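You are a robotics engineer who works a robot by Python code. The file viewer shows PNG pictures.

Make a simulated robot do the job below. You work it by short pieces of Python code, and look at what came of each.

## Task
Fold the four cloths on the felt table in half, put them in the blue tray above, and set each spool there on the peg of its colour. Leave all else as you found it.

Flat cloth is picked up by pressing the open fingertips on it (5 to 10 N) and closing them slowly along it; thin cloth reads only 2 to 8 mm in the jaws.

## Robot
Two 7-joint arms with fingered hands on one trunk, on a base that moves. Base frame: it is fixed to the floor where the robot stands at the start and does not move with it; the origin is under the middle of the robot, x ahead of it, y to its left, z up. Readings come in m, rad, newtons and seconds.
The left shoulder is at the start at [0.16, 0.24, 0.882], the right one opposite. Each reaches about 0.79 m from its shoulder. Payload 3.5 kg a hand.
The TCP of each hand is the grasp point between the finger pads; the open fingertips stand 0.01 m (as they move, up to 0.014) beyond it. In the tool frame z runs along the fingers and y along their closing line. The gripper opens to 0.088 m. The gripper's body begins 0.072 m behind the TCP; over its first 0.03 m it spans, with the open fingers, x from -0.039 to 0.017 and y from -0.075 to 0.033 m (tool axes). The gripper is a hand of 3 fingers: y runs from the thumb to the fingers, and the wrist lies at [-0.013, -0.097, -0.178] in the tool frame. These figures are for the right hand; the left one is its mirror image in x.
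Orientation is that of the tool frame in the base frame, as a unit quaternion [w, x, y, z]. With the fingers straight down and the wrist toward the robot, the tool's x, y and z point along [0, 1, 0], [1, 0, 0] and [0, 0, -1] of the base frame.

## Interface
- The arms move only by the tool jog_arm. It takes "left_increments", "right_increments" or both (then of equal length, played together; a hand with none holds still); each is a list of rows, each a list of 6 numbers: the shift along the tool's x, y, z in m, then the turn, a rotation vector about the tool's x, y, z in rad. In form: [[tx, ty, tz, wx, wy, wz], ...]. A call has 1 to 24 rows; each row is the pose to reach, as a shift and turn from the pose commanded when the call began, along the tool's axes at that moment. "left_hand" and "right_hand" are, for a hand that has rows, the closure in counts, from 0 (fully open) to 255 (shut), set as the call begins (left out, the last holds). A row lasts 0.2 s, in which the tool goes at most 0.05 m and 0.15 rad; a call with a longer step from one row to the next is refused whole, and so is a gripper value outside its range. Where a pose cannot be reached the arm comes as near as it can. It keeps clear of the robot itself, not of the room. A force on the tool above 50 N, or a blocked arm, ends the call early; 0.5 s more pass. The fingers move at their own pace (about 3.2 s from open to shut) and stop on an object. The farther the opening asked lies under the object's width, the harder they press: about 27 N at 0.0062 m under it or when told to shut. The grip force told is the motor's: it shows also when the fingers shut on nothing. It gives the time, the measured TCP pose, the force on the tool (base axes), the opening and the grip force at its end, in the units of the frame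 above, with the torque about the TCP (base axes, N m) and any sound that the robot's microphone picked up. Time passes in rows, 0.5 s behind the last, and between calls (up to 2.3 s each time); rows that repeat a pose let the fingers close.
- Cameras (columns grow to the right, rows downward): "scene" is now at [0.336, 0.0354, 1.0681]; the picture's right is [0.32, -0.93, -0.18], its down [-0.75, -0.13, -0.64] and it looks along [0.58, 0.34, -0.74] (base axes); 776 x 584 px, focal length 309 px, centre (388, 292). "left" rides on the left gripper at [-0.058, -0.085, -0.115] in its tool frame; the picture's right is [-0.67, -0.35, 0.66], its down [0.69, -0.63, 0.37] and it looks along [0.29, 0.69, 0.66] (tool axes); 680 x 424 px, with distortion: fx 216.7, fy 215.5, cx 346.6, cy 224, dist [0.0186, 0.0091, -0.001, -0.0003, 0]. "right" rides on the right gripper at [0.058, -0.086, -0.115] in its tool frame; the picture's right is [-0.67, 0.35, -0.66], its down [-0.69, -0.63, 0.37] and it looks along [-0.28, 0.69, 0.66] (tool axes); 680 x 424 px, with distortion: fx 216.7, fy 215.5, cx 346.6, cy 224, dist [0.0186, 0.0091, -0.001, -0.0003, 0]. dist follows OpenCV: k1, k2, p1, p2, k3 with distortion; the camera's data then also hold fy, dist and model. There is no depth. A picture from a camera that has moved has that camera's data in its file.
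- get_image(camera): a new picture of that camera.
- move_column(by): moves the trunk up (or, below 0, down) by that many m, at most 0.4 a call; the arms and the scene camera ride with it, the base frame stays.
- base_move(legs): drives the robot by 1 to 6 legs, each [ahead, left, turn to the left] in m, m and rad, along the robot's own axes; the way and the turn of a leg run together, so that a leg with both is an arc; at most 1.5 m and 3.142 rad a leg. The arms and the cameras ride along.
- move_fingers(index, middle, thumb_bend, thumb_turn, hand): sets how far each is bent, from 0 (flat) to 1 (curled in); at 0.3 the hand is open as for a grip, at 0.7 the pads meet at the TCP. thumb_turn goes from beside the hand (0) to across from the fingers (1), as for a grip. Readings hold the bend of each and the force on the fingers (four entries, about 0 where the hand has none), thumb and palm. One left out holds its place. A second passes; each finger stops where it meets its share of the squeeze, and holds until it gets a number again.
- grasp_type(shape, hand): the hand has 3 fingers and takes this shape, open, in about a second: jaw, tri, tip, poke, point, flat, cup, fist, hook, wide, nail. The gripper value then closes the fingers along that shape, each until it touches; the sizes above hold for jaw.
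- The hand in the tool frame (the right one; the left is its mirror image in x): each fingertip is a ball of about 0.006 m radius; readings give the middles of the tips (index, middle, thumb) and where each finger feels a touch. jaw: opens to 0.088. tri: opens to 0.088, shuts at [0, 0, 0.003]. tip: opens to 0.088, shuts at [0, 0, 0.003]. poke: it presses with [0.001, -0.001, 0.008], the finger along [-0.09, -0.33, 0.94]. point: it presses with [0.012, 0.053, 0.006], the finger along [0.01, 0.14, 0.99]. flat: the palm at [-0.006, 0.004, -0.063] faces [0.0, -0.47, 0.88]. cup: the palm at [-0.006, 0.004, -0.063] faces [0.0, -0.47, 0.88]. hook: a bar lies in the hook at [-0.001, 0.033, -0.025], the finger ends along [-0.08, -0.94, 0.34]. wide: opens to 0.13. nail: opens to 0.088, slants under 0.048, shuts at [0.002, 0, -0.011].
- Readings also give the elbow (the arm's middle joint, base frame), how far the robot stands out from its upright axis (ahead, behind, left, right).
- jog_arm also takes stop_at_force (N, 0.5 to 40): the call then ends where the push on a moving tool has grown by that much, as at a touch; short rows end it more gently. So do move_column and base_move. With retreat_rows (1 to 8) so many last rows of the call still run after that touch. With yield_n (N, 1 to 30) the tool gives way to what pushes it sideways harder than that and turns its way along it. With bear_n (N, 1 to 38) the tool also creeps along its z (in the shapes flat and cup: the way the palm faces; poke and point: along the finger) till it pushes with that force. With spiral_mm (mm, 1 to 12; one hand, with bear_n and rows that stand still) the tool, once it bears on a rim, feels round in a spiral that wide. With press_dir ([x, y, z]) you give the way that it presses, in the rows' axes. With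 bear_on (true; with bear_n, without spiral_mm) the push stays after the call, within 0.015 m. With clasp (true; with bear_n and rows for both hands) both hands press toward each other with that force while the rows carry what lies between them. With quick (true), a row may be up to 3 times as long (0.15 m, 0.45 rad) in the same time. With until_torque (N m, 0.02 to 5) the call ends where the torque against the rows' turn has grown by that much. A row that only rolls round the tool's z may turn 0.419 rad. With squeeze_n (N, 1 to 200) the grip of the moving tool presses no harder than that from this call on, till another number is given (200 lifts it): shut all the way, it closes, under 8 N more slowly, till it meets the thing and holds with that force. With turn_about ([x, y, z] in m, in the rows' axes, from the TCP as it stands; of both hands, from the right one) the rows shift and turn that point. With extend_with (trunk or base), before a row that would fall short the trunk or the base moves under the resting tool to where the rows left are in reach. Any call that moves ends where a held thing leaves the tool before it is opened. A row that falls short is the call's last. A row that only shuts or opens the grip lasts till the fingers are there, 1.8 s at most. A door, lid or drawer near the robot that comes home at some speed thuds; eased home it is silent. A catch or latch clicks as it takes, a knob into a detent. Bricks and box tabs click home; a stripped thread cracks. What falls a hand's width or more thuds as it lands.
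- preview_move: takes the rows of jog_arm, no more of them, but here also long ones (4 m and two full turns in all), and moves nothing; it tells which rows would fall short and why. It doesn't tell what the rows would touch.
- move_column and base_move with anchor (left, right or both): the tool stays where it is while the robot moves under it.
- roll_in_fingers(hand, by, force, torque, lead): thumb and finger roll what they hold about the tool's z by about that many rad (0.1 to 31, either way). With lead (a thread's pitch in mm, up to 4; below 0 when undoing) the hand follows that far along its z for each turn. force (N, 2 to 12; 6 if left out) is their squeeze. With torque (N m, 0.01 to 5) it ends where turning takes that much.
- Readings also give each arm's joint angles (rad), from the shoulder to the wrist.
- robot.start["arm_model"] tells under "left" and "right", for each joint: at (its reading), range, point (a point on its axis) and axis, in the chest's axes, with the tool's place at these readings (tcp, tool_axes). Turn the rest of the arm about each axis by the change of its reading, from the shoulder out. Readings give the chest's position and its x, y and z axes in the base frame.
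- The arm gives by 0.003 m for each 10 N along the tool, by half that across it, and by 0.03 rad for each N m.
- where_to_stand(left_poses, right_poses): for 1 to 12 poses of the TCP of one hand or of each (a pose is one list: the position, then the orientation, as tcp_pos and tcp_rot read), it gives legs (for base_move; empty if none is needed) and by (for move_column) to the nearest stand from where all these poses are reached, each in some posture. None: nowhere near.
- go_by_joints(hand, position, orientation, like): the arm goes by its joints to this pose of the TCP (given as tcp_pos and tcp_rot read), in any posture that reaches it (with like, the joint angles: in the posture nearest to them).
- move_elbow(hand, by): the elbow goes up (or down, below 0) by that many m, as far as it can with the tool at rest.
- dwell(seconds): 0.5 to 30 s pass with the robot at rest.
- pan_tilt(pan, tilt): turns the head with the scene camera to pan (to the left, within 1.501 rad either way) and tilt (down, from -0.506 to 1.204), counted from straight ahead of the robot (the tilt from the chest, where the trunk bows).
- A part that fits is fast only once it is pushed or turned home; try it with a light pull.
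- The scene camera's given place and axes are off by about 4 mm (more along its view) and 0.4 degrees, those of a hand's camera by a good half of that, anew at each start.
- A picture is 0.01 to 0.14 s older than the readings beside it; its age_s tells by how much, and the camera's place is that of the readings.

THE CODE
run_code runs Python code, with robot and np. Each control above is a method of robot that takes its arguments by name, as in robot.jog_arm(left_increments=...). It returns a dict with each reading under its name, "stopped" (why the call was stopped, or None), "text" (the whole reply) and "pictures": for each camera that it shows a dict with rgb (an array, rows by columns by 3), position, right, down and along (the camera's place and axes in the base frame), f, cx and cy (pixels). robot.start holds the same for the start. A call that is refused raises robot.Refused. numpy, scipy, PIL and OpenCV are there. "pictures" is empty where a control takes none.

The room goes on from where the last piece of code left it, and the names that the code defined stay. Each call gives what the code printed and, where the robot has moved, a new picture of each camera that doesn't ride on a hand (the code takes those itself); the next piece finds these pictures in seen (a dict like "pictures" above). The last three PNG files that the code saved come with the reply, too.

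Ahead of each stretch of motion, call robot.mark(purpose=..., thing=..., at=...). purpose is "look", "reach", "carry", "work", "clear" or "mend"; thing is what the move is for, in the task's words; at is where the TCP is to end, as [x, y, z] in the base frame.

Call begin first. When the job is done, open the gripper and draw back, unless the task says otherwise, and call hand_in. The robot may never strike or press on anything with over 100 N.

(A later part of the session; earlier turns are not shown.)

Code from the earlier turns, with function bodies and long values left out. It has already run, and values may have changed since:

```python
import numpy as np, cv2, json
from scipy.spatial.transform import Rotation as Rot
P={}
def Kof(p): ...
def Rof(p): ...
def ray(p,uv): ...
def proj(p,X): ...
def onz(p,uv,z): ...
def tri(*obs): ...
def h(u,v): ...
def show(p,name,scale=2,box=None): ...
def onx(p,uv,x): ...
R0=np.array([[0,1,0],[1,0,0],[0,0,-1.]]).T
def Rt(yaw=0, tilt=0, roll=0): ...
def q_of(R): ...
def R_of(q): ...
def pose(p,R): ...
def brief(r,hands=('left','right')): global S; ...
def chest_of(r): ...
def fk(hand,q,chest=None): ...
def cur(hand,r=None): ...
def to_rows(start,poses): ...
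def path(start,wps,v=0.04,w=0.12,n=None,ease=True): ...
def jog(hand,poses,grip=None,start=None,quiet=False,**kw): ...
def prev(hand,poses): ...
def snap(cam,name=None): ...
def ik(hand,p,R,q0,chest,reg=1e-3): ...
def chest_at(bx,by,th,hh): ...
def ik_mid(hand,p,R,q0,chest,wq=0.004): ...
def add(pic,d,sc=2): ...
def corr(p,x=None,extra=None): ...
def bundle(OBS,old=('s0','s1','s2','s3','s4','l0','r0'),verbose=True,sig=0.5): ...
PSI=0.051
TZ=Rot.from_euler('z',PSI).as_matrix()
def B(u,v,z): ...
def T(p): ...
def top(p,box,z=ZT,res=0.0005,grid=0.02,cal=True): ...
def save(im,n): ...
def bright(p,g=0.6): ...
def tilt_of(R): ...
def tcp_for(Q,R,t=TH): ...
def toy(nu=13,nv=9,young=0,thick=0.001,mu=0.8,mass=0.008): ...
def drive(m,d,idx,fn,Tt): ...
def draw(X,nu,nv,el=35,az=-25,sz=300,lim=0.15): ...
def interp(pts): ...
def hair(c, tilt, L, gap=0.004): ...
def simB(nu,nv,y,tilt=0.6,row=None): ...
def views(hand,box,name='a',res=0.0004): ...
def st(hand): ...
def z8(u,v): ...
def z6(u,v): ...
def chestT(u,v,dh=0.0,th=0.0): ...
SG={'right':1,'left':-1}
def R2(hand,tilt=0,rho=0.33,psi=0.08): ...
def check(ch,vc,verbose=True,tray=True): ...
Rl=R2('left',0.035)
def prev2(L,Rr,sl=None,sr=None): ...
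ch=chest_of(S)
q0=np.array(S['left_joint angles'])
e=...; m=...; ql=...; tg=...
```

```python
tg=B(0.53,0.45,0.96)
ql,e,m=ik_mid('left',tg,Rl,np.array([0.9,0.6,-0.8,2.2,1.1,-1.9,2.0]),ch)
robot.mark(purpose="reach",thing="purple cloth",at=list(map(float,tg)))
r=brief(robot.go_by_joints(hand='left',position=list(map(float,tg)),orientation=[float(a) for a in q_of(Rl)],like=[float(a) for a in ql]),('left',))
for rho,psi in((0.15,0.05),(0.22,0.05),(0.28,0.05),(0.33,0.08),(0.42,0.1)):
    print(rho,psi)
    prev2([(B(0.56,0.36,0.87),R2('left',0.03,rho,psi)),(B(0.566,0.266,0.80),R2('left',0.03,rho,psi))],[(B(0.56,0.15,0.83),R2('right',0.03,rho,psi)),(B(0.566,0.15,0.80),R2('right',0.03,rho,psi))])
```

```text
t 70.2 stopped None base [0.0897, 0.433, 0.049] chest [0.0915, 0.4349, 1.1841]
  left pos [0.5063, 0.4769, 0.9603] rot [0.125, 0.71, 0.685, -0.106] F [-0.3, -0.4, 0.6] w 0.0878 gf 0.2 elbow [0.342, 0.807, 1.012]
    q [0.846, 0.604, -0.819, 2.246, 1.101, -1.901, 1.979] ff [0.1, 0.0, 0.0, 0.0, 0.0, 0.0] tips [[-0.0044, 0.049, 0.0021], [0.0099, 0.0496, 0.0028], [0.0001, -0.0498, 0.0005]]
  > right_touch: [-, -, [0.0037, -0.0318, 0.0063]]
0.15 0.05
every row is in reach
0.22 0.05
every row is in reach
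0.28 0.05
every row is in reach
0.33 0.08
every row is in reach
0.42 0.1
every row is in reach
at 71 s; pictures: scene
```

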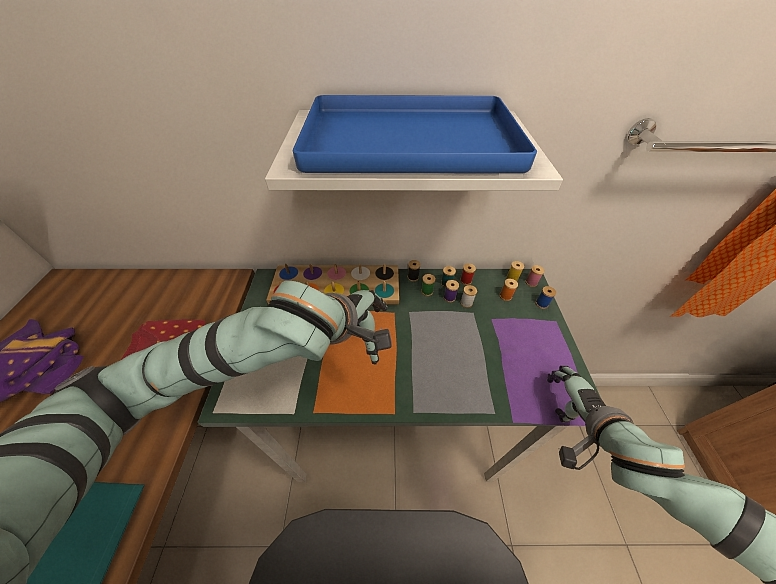

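```python
pc=corr(P['s1']);l=P['l0'];Rc=Rof(l)
im=cv2.resize(bright(P['s1'])[300:520,0:260],None,fx=5,fy=5,interpolation=cv2.INTER_CUBIC)
import itertools
box=np.array(list(itertools.product((-.021,.021),(-.021,.021),(-.023,0.002))))
def pp(X): 
    uv=proj(pc,X);return ((uv-[0,300]+.5)*5).astype(int)
Xs=l['position']+box@Rc.T
for i in range(8):
    for j in range(i):
        if (box[i]!=box[j]).sum()==1: cv2.line(im,tuple(pp(Xs[i]).tolist()),tuple(pp(Xs[j]).tolist()),(0,255,0),1)
save(im,'a')
Rtool=R_of(robot.start['left_tcp_rot']);CAMBOX=(Xs-np.array(robot.start['left_tcp_pos']))@Rtool;print(CAMBOX)
for rho,psi in((0.15,0.05),(0.22,0.05),(0.28,0.05),(0.33,0.08)):
    print(rho,psi,(CAMBOX@R2('left',0,rho,psi).T@TZ)[:,1].min())
```

```text
[[-0.0655 -0.0808 -0.1505]
 [-0.0583 -0.0634 -0.134 ]
 [-0.0366 -0.1072 -0.1351]
 [-0.0295 -0.0898 -0.1186]
 [-0.0936 -0.0954 -0.1229]
 [-0.0864 -0.078  -0.1064]
 [-0.0647 -0.1218 -0.1075]
 [-0.0576 -0.1044 -0.091 ]]
0.15 0.05 -0.06928228885124543
0.22 0.05 -0.059636914363210565
0.28 0.05 -0.05111654160069965
0.33 0.08 -0.040910793484336745
at 71 s; pictures: a.png
```

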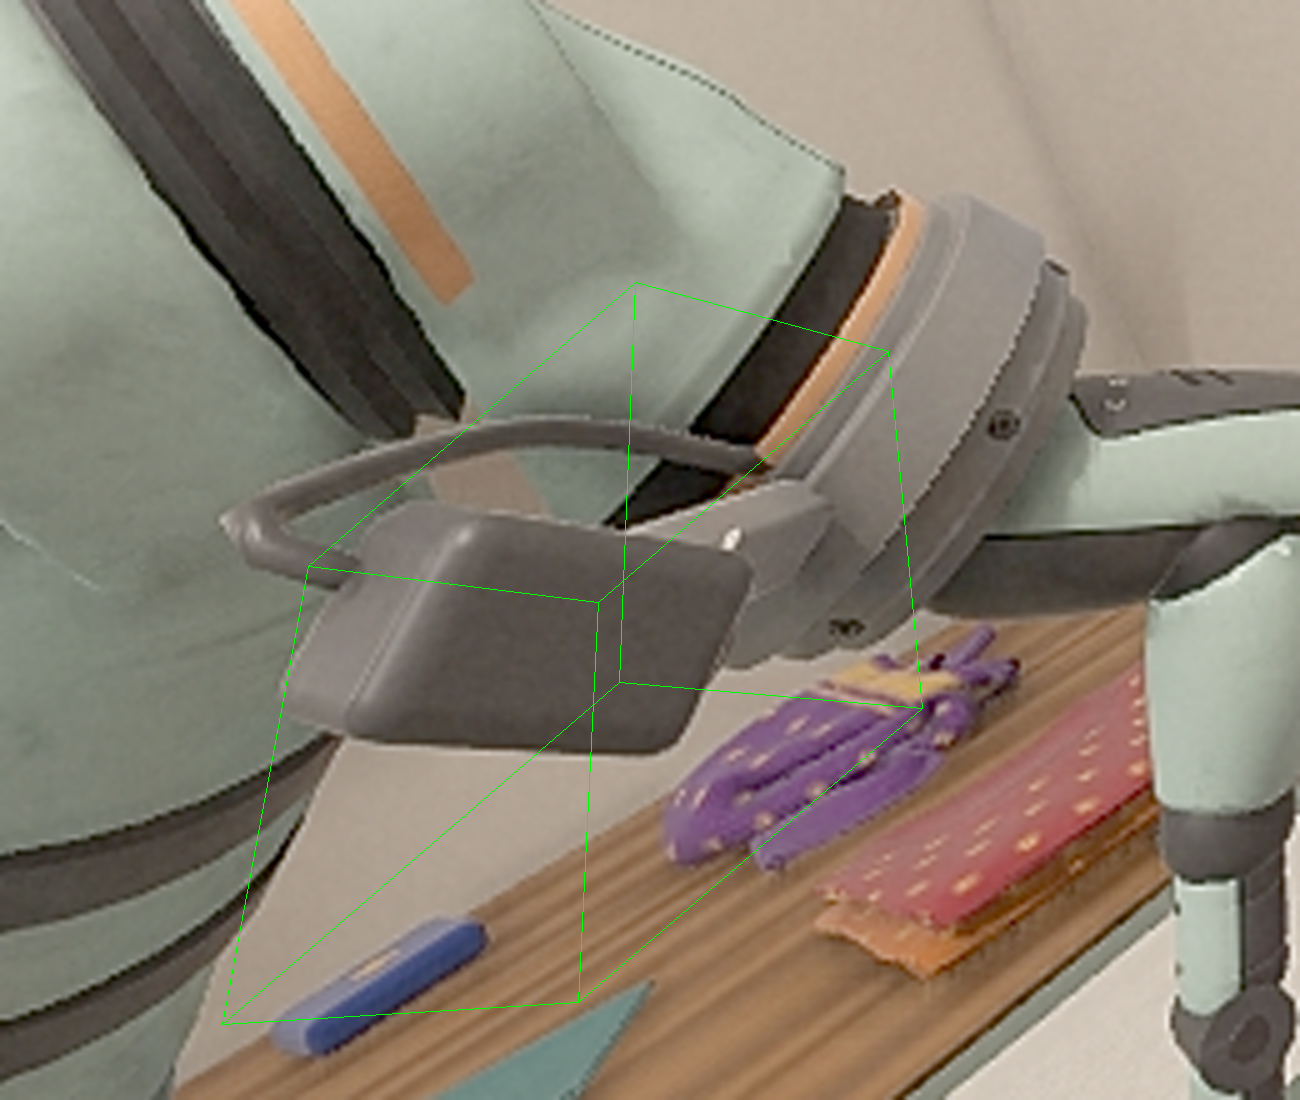

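```python
def R2(hand,tilt=0,rho=0.25,psi=0.05,yaw=0):
    return Rot.from_euler('z',PSI+yaw).as_matrix()@Rot.from_euler('y',-tilt).as_matrix()@Rot.from_euler('z',SG[hand]*psi).as_matrix()@Rot.from_euler('x',SG[hand]*rho).as_matrix()@R0
HS=0.055
def pair(u,v,z,tilt=0.045,yaw=0,hs=None,**k):
    hs=hs or HS
    d=np.array([-np.sin(yaw),np.cos(yaw),0])
    return {hd:(TZ@(np.array([u,v,z])-SG[hd]*hs*d),R2(hd,tilt,yaw=yaw,**k)) for hd in('left','right')}
def path2(wps,start=None,n=None,**k):
    start=start or {hd:cur(hd) for hd in SG}
    N=n or max(len(path(start[hd],[w[hd] for w in wps],**k)) for hd in SG)
    return {hd:path(start[hd],[w[hd] for w in wps],n=N,**k) for hd in SG}
def jog2(pp,grip=None,start=None,check=True,**kw):
    start=start or {hd:cur(hd) for hd in SG}
    a={hd+'_increments':to_rows(start[hd],pp[hd]) for hd in SG}
    if check:
        t=robot.preview_move(**a)['text']
        if 'every row is in reach' not in t: raise RuntimeError(t)
    if grip is not None:
        for hd in SG: a[hd+'_hand']=int(grip[hd] if isinstance(grip,dict) else grip)
    r=brief(robot.jog_arm(**a,**kw))
    for hd in('left','right'): st(hd)
    return r
def mark(purpose,thing,at): robot.mark(purpose=purpose,thing=thing,at=[float(a) for a in at])
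w1=pair(0.562,0.21,0.835,hs=0.065,yaw=-0.03)
p0,Rr=cur('right');pl,Rl_=cur('left')
w0={'right':(p0+[0.002,0,0.018],Rr),'left':(pl+0.2*(w1['left'][0]-pl),Rl_)}
mark("reach","purple cloth",B(0.566,0.054,0.80))
r=jog2(path2([w0,w1]),grip=125)
r=brief(robot.base_move(legs=[[0.0,-0.10,0.0]]))
pz=snap('scene');show(pz,'a');save(top(pz,(0.42,0.76,-0.02,0.24),res=0.0004),'b');show(bright(snap('left')),'c')
```

```text
t 73.2 stopped None base [0.0897, 0.433, 0.049] chest [0.0923, 0.4328, 1.1847]
  left pos [0.5507, 0.3028, 0.8343] rot [0.102, 0.713, 0.69, -0.072] F [-0.7, 1.1, 0.3] w 0.0444 gf 0.0 elbow [0.362, 0.638, 0.993]
    q [0.977, 0.058, -1.133, 1.443, 0.628, -1.543, 1.911] ff [0.0, 0.0, 0.1, 0.0, 0.0, 0.0] tips [[-0.0048, 0.028, 0.0027], [0.0085, 0.0283, 0.0028], [-0.0004, -0.0289, 0.0013]]
  right pos [0.5511, 0.1717, 0.8318] rot [-0.073, 0.674, 0.728, 0.101] F [1.4, 1.3, -1.3] w 0.0454 gf 0.1 elbow [0.24, -0.071, 1.078]
    q [0.353, 1.241, -0.686, 2.018, 0.845, -0.826, 1.285] ff [0.0, 0.1, 0.1, 0.0, 0.0, 0.1] tips [[0.0045, 0.0277, 0.0022], [-0.0105, 0.0286, 0.0024], [-0.0001, -0.0288, 0.0024]]
  > left joints allow a turn about the tool's z of: [1.222, -0.524]
  > right joints allow a turn about the tool's z of: [1.396, -0.349]
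  bend [0.5, 0.5, 0.5, 1.0] T [0.5654 0.2743 0.8343] Fm None tq [0.0, -0.11, -0.1] tilt/roll/yaw [ 0.046 -0.246 -0.078]
  bend [0.5, 0.5, 0.49, 1.0] T [0.5591 0.1434 0.8318] Fm None tq [-0.01, -0.06, 0.12] tilt/roll/yaw [0.049 0.245 0.02 ]
t 75.0 stopped None base [0.096, 0.3331, 0.052] chest [0.0976, 0.3318, 1.1847]
  left pos [0.556, 0.2019, 0.8343] rot [0.102, 0.713, 0.69, -0.072] F [-0.1, -0.5, 0.1] w 0.0444 gf 0.0 elbow [0.367, 0.537, 0.993]
    q [0.976, 0.059, -1.133, 1.445, 0.628, -1.543, 1.911] ff [0.0, 0.0, 0.0, 0.0, 0.0, 0.0] tips [[-0.0048, 0.028, 0.0027], [0.0085, 0.0283, 0.0028], [-0.0004, -0.0289, 0.0013]]
  right pos [0.556, 0.0707, 0.8317] rot [-0.073, 0.674, 0.728, 0.101] F [0.4, 1.6, -1.5] w 0.0454 gf 0.1 elbow [0.244, -0.172, 1.077]
    q [0.354, 1.239, -0.688, 2.019, 0.843, -0.827, 1.286] ff [0.0, 0.0, 0.0, 0.0, 0.1, 0.0] tips [[0.0045, 0.0277, 0.0022], [-0.0105, 0.0286, 0.0024], [-0.0001, -0.0288, 0.0024]]
saved s34
saved l35
at 75 s; pictures: scene, a.png, b.png, c.png
```

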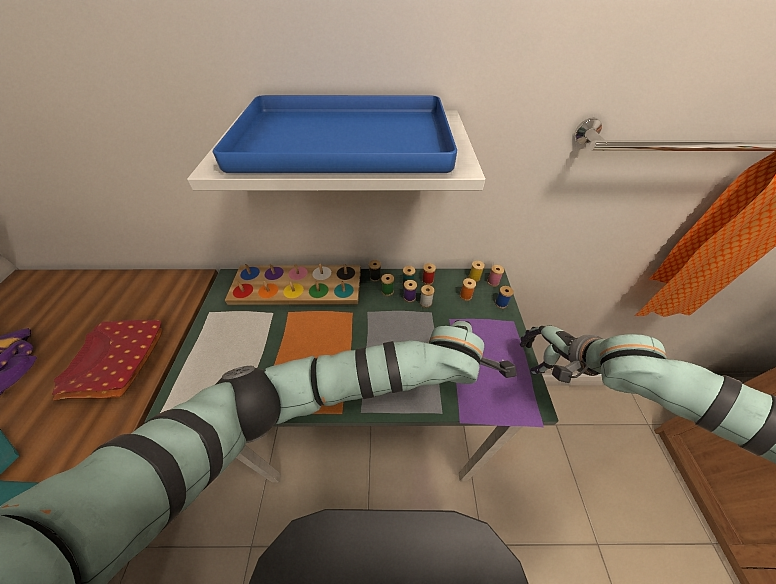

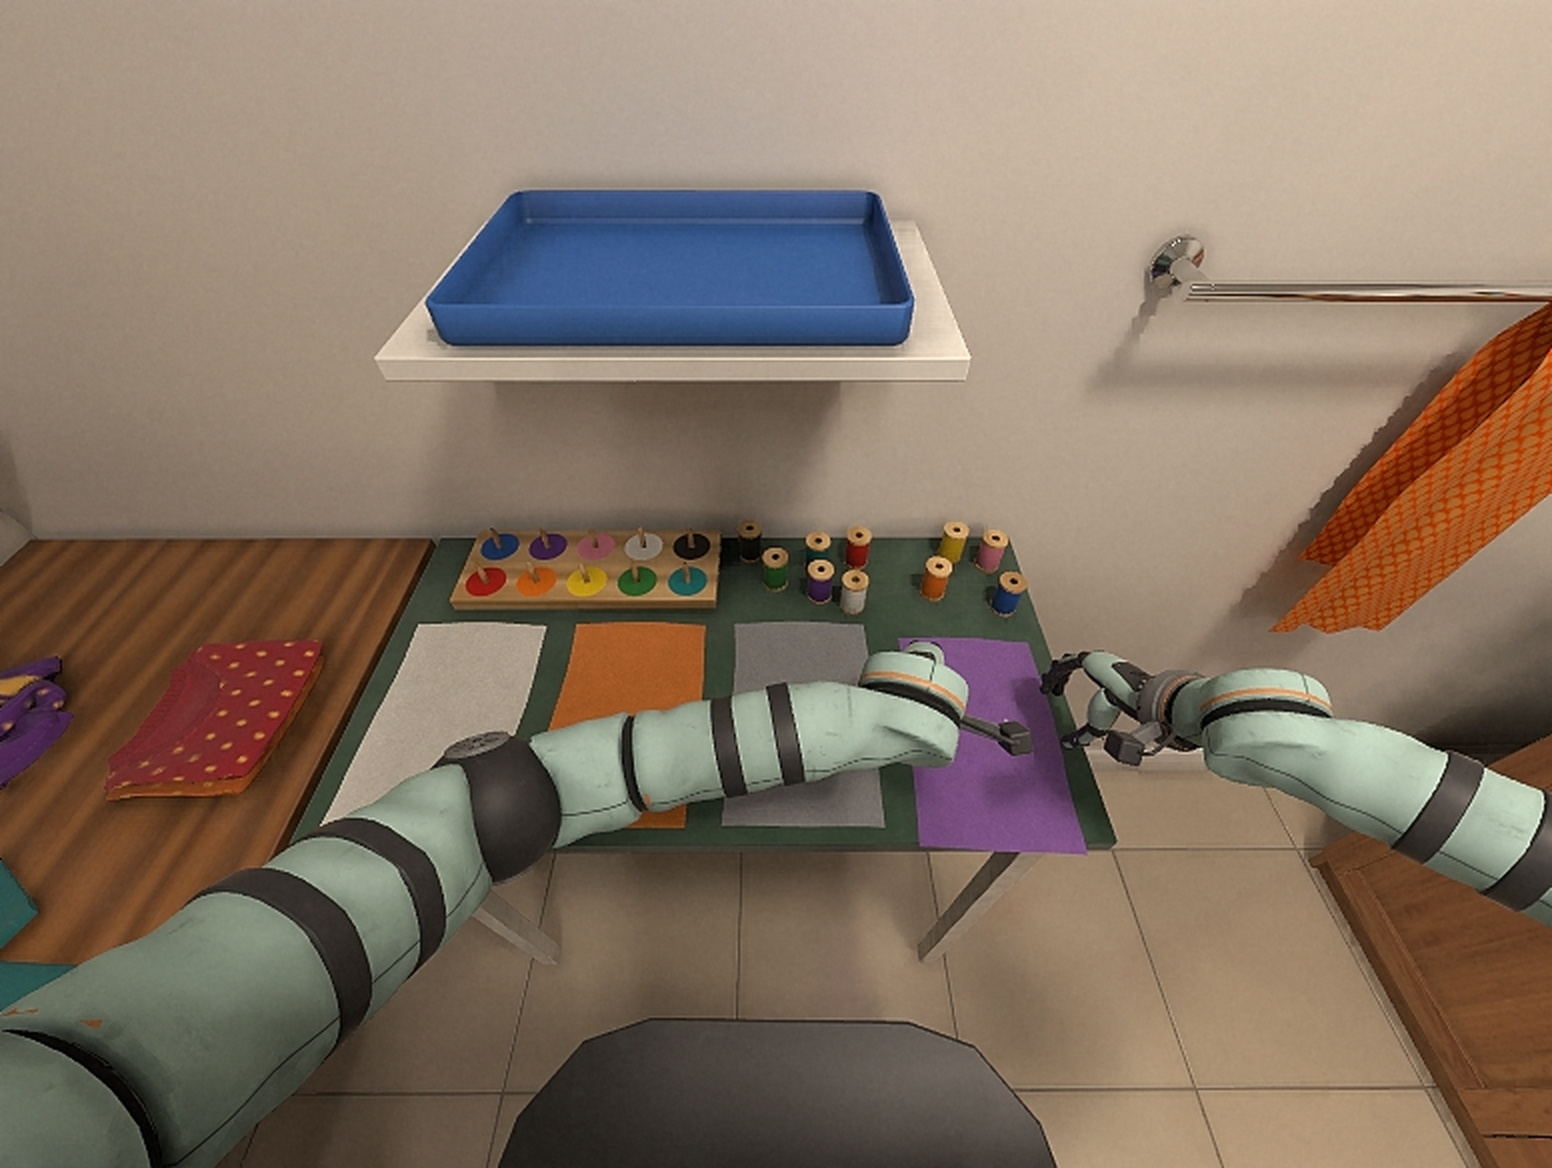

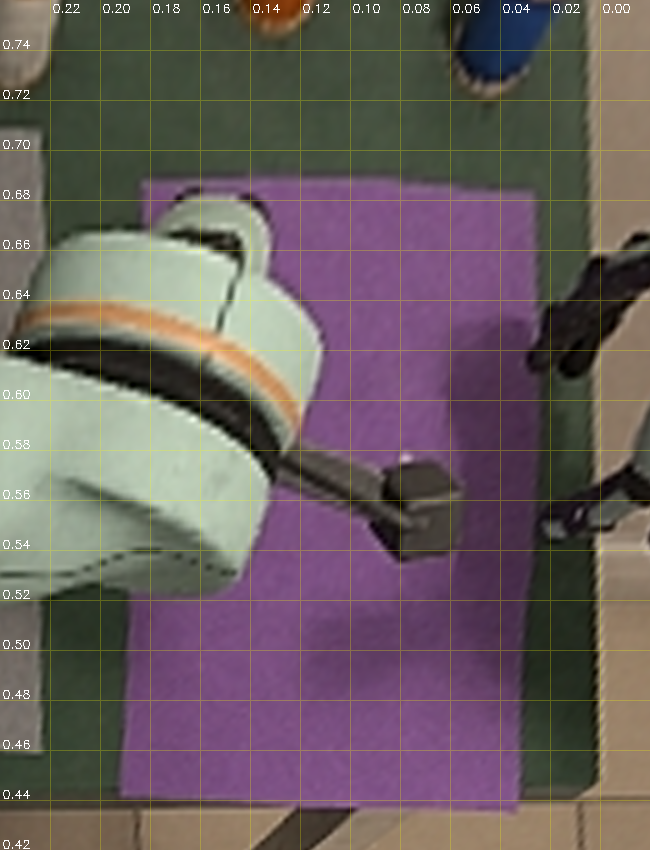

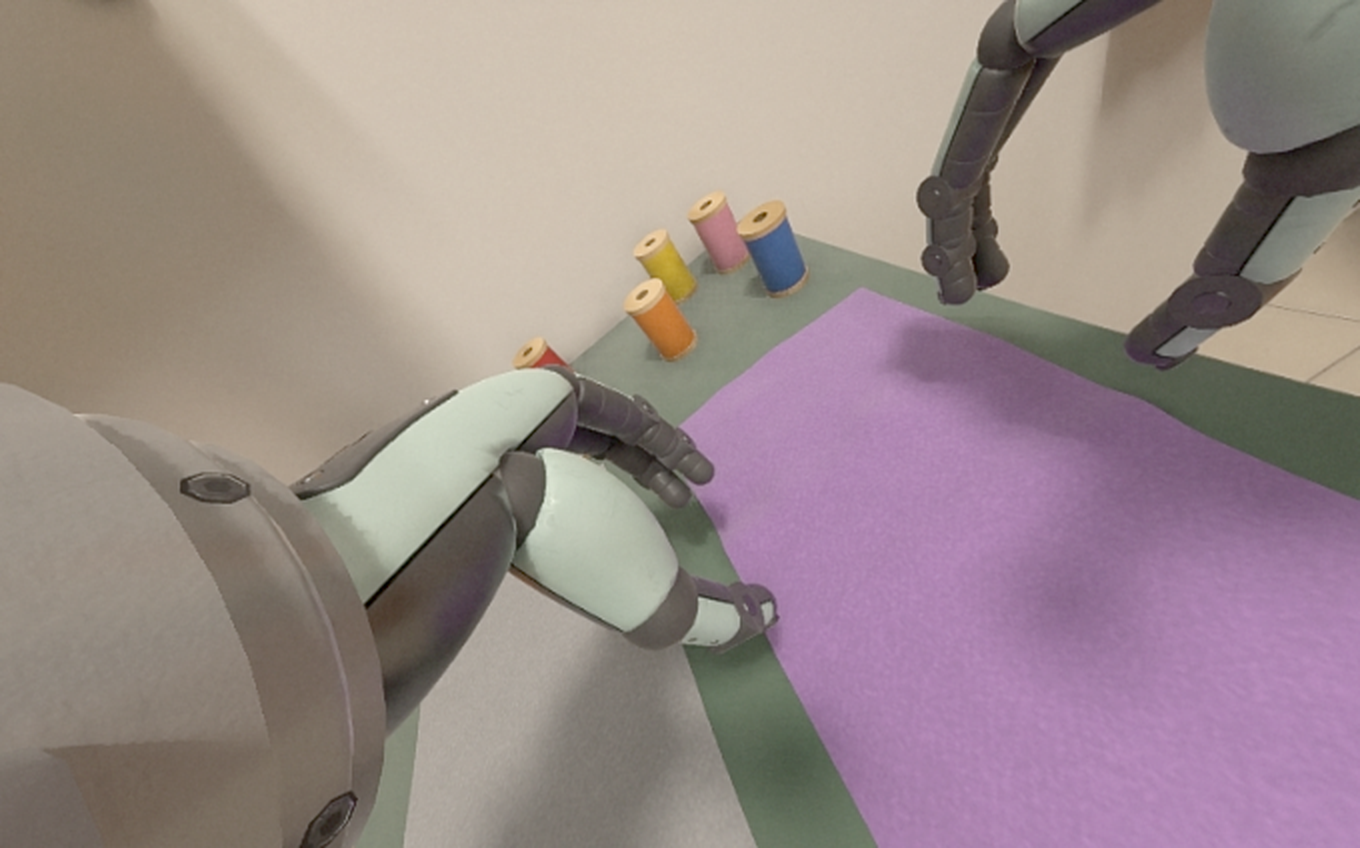

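```python
w=pair(0.563,0.1085,0.7945,yaw=-0.035)
mark("reach","purple cloth",pair(0.563,0.1085,0.790,yaw=-0.035)['right'][0])
r=jog2(path2([pair(0.563,0.1085,0.808,yaw=-0.035),w],n=5))
w=pair(0.563,0.1085,0.793,yaw=-0.035)
r=jog2({hd:[w[hd]]*5 for hd in SG},bear_n=6)
def both(n=2):
    a=snap('left');b=snap('right');show(np.vstack([bright(a),bright(b)]),'a',n);return a,b
both();
```

```text
t 77.0 stopped None base [0.096, 0.3334, 0.052] chest [0.0975, 0.3325, 1.1847]
  left pos [0.5557, 0.1923, 0.795] rot [0.1, 0.716, 0.687, -0.073] F [-0.5, -0.8, 1.6] w 0.0444 gf 0.1 elbow [0.3591, 0.524, 0.987]
    q [0.96, 0.009, -1.189, 1.302, 0.539, -1.396, 1.89] ff [0.0, 0.1, 0.1, 0.0, 0.0, 0.0] tips [[-0.0048, 0.028, 0.0027], [0.0085, 0.0283, 0.0028], [-0.0004, -0.0289, 0.0013]]
  right pos [0.5575, 0.0821, 0.7945] rot [-0.075, 0.676, 0.726, 0.101] F [0.8, 1.9, -0.7] w 0.0454 gf 0.1 elbow [0.245, -0.157, 1.046]
    q [0.337, 1.127, -0.716, 1.934, 0.75, -0.808, 1.269] ff [0.0, 0.0, 0.0, 0.0, 0.0, 0.0] tips [[0.0045, 0.0277, 0.0022], [-0.0105, 0.0286, 0.0024], [-0.0001, -0.0288, 0.0024]]
  > left joints allow a turn about the tool's z of: [2.094, -0.524]
  > right joints allow a turn about the tool's z of: [1.745, -0.349]
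  bend [0.5, 0.5, 0.5, 1.0] T [0.5648 0.1637 0.795 ] Fm None tq [0.23, 0.01, 0.04] tilt/roll/yaw [ 0.043 -0.244 -0.087]
  bend [0.5, 0.5, 0.49, 1.0] T [0.561  0.0536 0.7945] Fm None tq [-0.2, -0.11, 0.11] tilt/roll/yaw [0.045 0.248 0.015]
t 78.3 stopped None base [0.096, 0.3334, 0.052] chest [0.096, 0.333, 1.1847]
  left pos [0.5552, 0.1912, 0.7914] rot [0.103, 0.716, 0.686, -0.076] F [-1.1, 0.4, 5.1] w 0.0444 gf 0.0 elbow [0.358, 0.523, 0.986]
    q [0.956, 0.005, -1.192, 1.285, 0.532, -1.37, 1.885] ff [0.0, 0.1, 0.1, 0.0, 2.0, 0.2] tips [[-0.0048, 0.028, 0.0027], [0.0085, 0.0283, 0.0028], [-0.0004, -0.0289, 0.0013]]
  right pos [0.5574, 0.0829, 0.7916] rot [-0.075, 0.676, 0.726, 0.1] F [0.6, -0.3, 4.9] w 0.0449 gf 0.1 elbow [0.246, -0.155, 1.044]
    q [0.34, 1.119, -0.721, 1.92, 0.75, -0.803, 1.262] ff [0.0, 0.7, 0.1, 0.0, 2.6, 0.0] tips [[0.0045, 0.0277, 0.0022], [-0.0084, 0.0281, 0.003], [-0.001, -0.0294, 0.0013]]
  > left_touch: [-, -, [0.0055, -0.032, 0.0091]]
  > right_touch: [-, [-0.0127, 0.0273, 0.0097], [-0.0056, -0.0319, 0.0088]]
  > left joints allow a turn about the tool's z of: [2.094, -0.524]
  > right joints allow a turn about the tool's z of: [1.745, -0.349]
  bend [0.5, 0.5, 0.5, 1.0] T [0.5642 0.1626 0.7914] Fm [-0.85, -0.56, 3.1] tq [0.3, 0.01, 0.06] tilt/roll/yaw [ 0.043 -0.253 -0.088]
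  bend [0.5, 0.5, 0.5, 1.0] T [0.5609 0.0544 0.7916] Fm [0.86, 0.32, 5.44] tq [-0.19, 0.01, 0.16] tilt/roll/yaw [0.044 0.247 0.015]
saved l36
saved r37
at 78 s; pictures: scene, a.png
```

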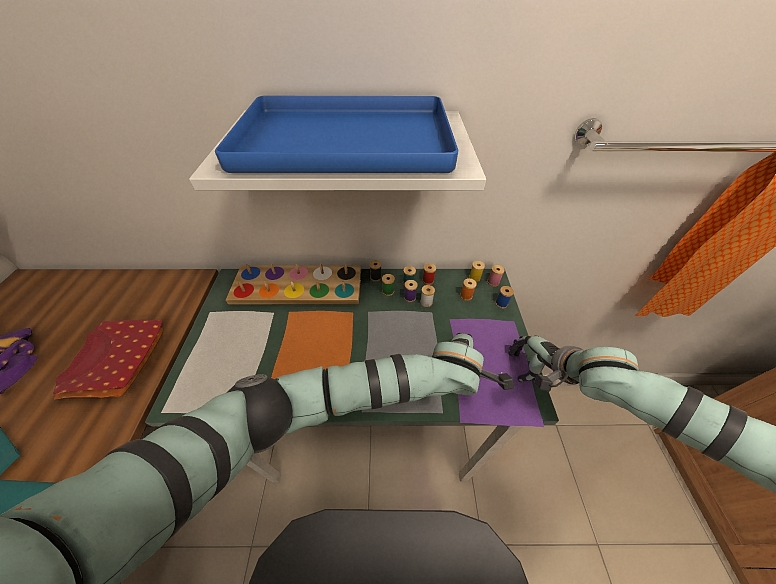

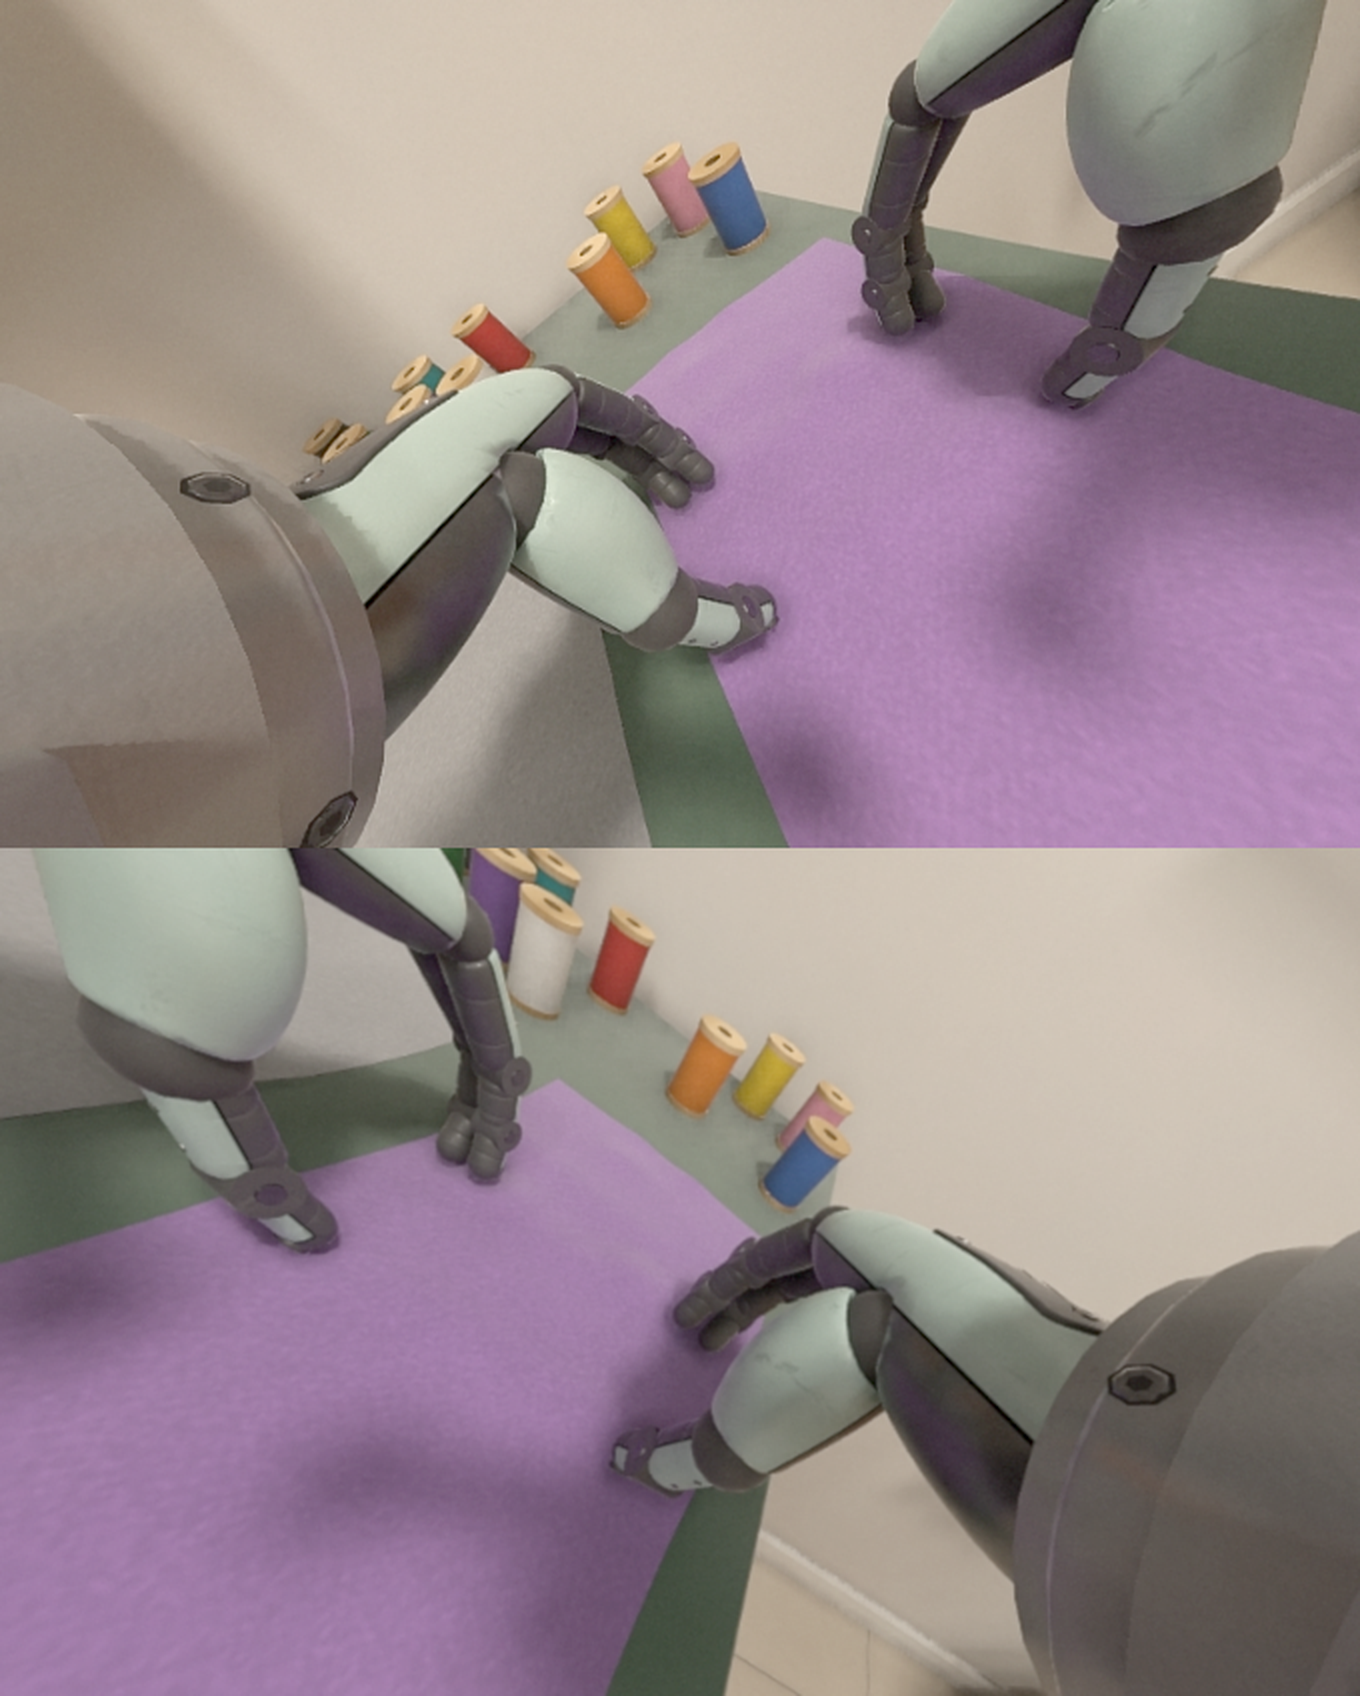

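```python
mark("work","purple cloth",S['right_tcp_pos'])
r=jog2({hd:[cur(hd)]*4 for hd in SG},grip=255,bear_n=6)
both();save(top(snap('scene'),(0.42,0.76,-0.02,0.24),res=0.0004),'b')
```

```text
t 82.4 stopped None base [0.096, 0.3333, 0.052] chest [0.096, 0.3331, 1.1848]
  left pos [0.5563, 0.1913, 0.7911] rot [0.104, 0.716, 0.686, -0.073] F [2.6, -0.4, 7.4] w 0.0 gf 27.1 elbow [0.358, 0.522, 0.986]
    q [0.956, 0.003, -1.194, 1.281, 0.52, -1.368, 1.887] ff [0.0, 4.5, 0.0, 0.0, 0.0, 0.1] tips [[-0.0043, -0.0078, 0.0001], [0.0111, 0.0171, 0.0016], [0.0041, 0.0094, -0.0014]]
  right pos [0.558, 0.0841, 0.7897] rot [-0.074, 0.676, 0.726, 0.102] F [1.4, 2.1, 7.6] w 0.0007 gf 27.1 elbow [0.246, -0.154, 1.041]
    q [0.337, 1.11, -0.719, 1.915, 0.738, -0.803, 1.262] ff [0.1, 3.2, 0.0, 0.1, 0.0, 0.1] tips [[0.004, -0.0089, -0.0006], [-0.009, 0.0014, 0.0001], [-0.0025, -0.0061, -0.0007]]
  > left_touch: [-, [0.0127, 0.0128, 0.0093], -]
  > right_touch: [-, [-0.0129, -0.002, 0.0075], -]
  > left joints allow a turn about the tool's z of: [1.92, -0.524]
  > right joints allow a turn about the tool's z of: [1.745, -0.524]
  bend [0.74, 0.62, 0.7, 1.0] T [0.5653 0.1627 0.7911] Fm [1.66, 0.23, 6.94] tq [0.2, -0.16, -0.03] tilt/roll/yaw [ 0.049 -0.25  -0.088]
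  bend [0.74, 0.72, 0.64, 1.0] T [0.5616 0.0555 0.7897] Fm [1.61, 1.35, 4.17] tq [-0.3, -0.09, 0.04] tilt/roll/yaw [0.048 0.248 0.014]
saved l38
saved r39
saved s40
at 83 s; pictures: scene, a.png, b.png
```

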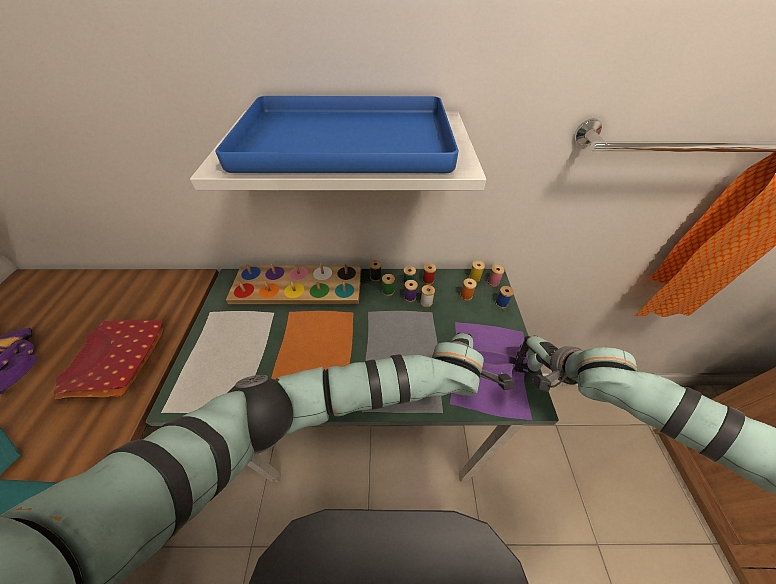

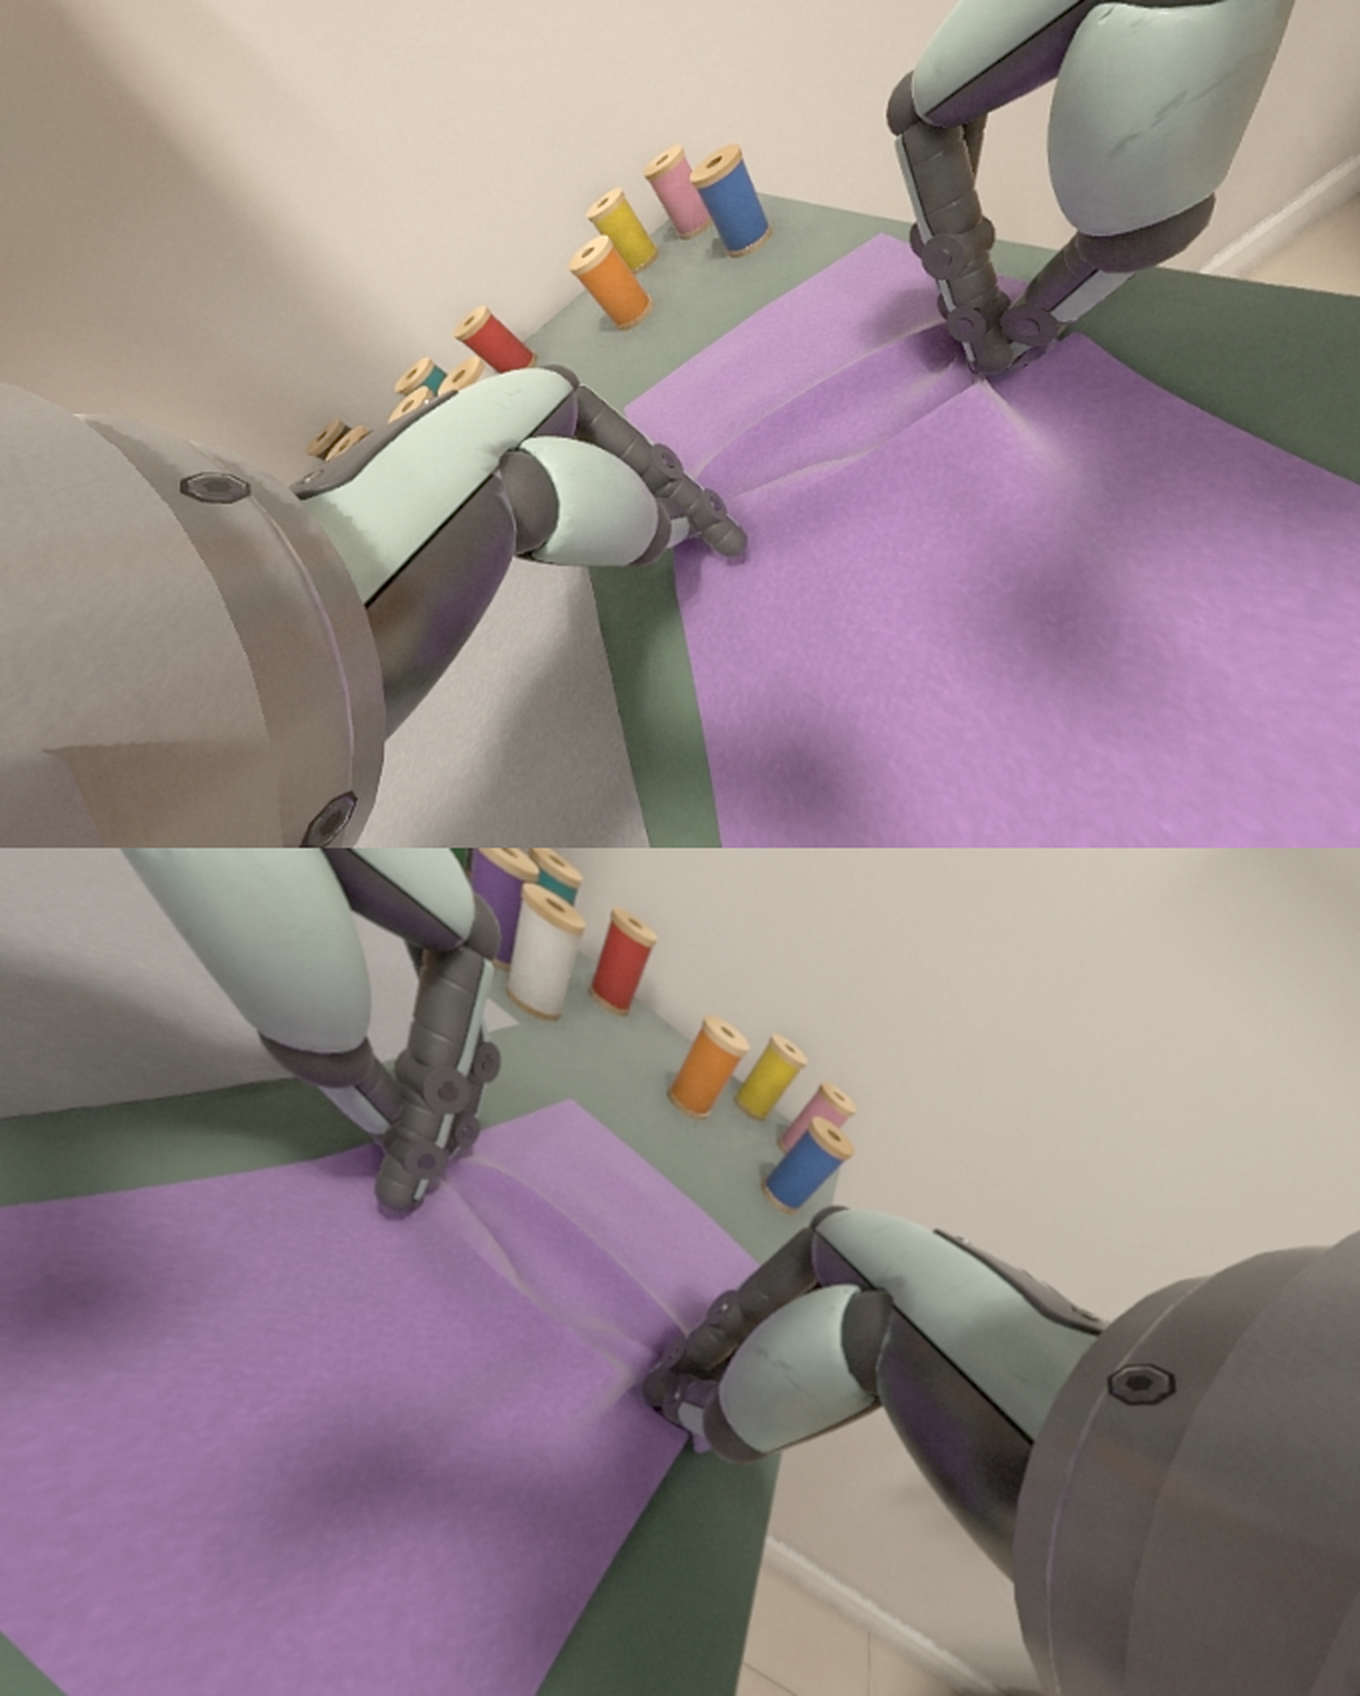

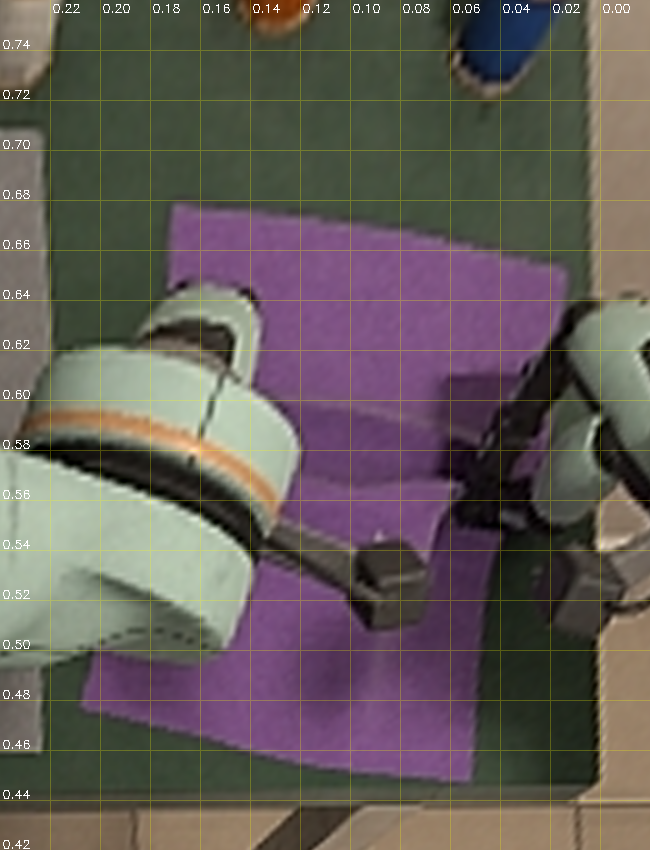

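```python
show(bright(P['l38']),'a',7,(400,110,580,250));show(bright(P['r39']),'b',7,(150,100,330,240))
show(np.hstack([bright(P['l38'])[210:310,310:410],bright(P['r39'])[220:320,290:390]]),'c',7)
```

```text
at 83 s; pictures: a.png, b.png, c.png
```

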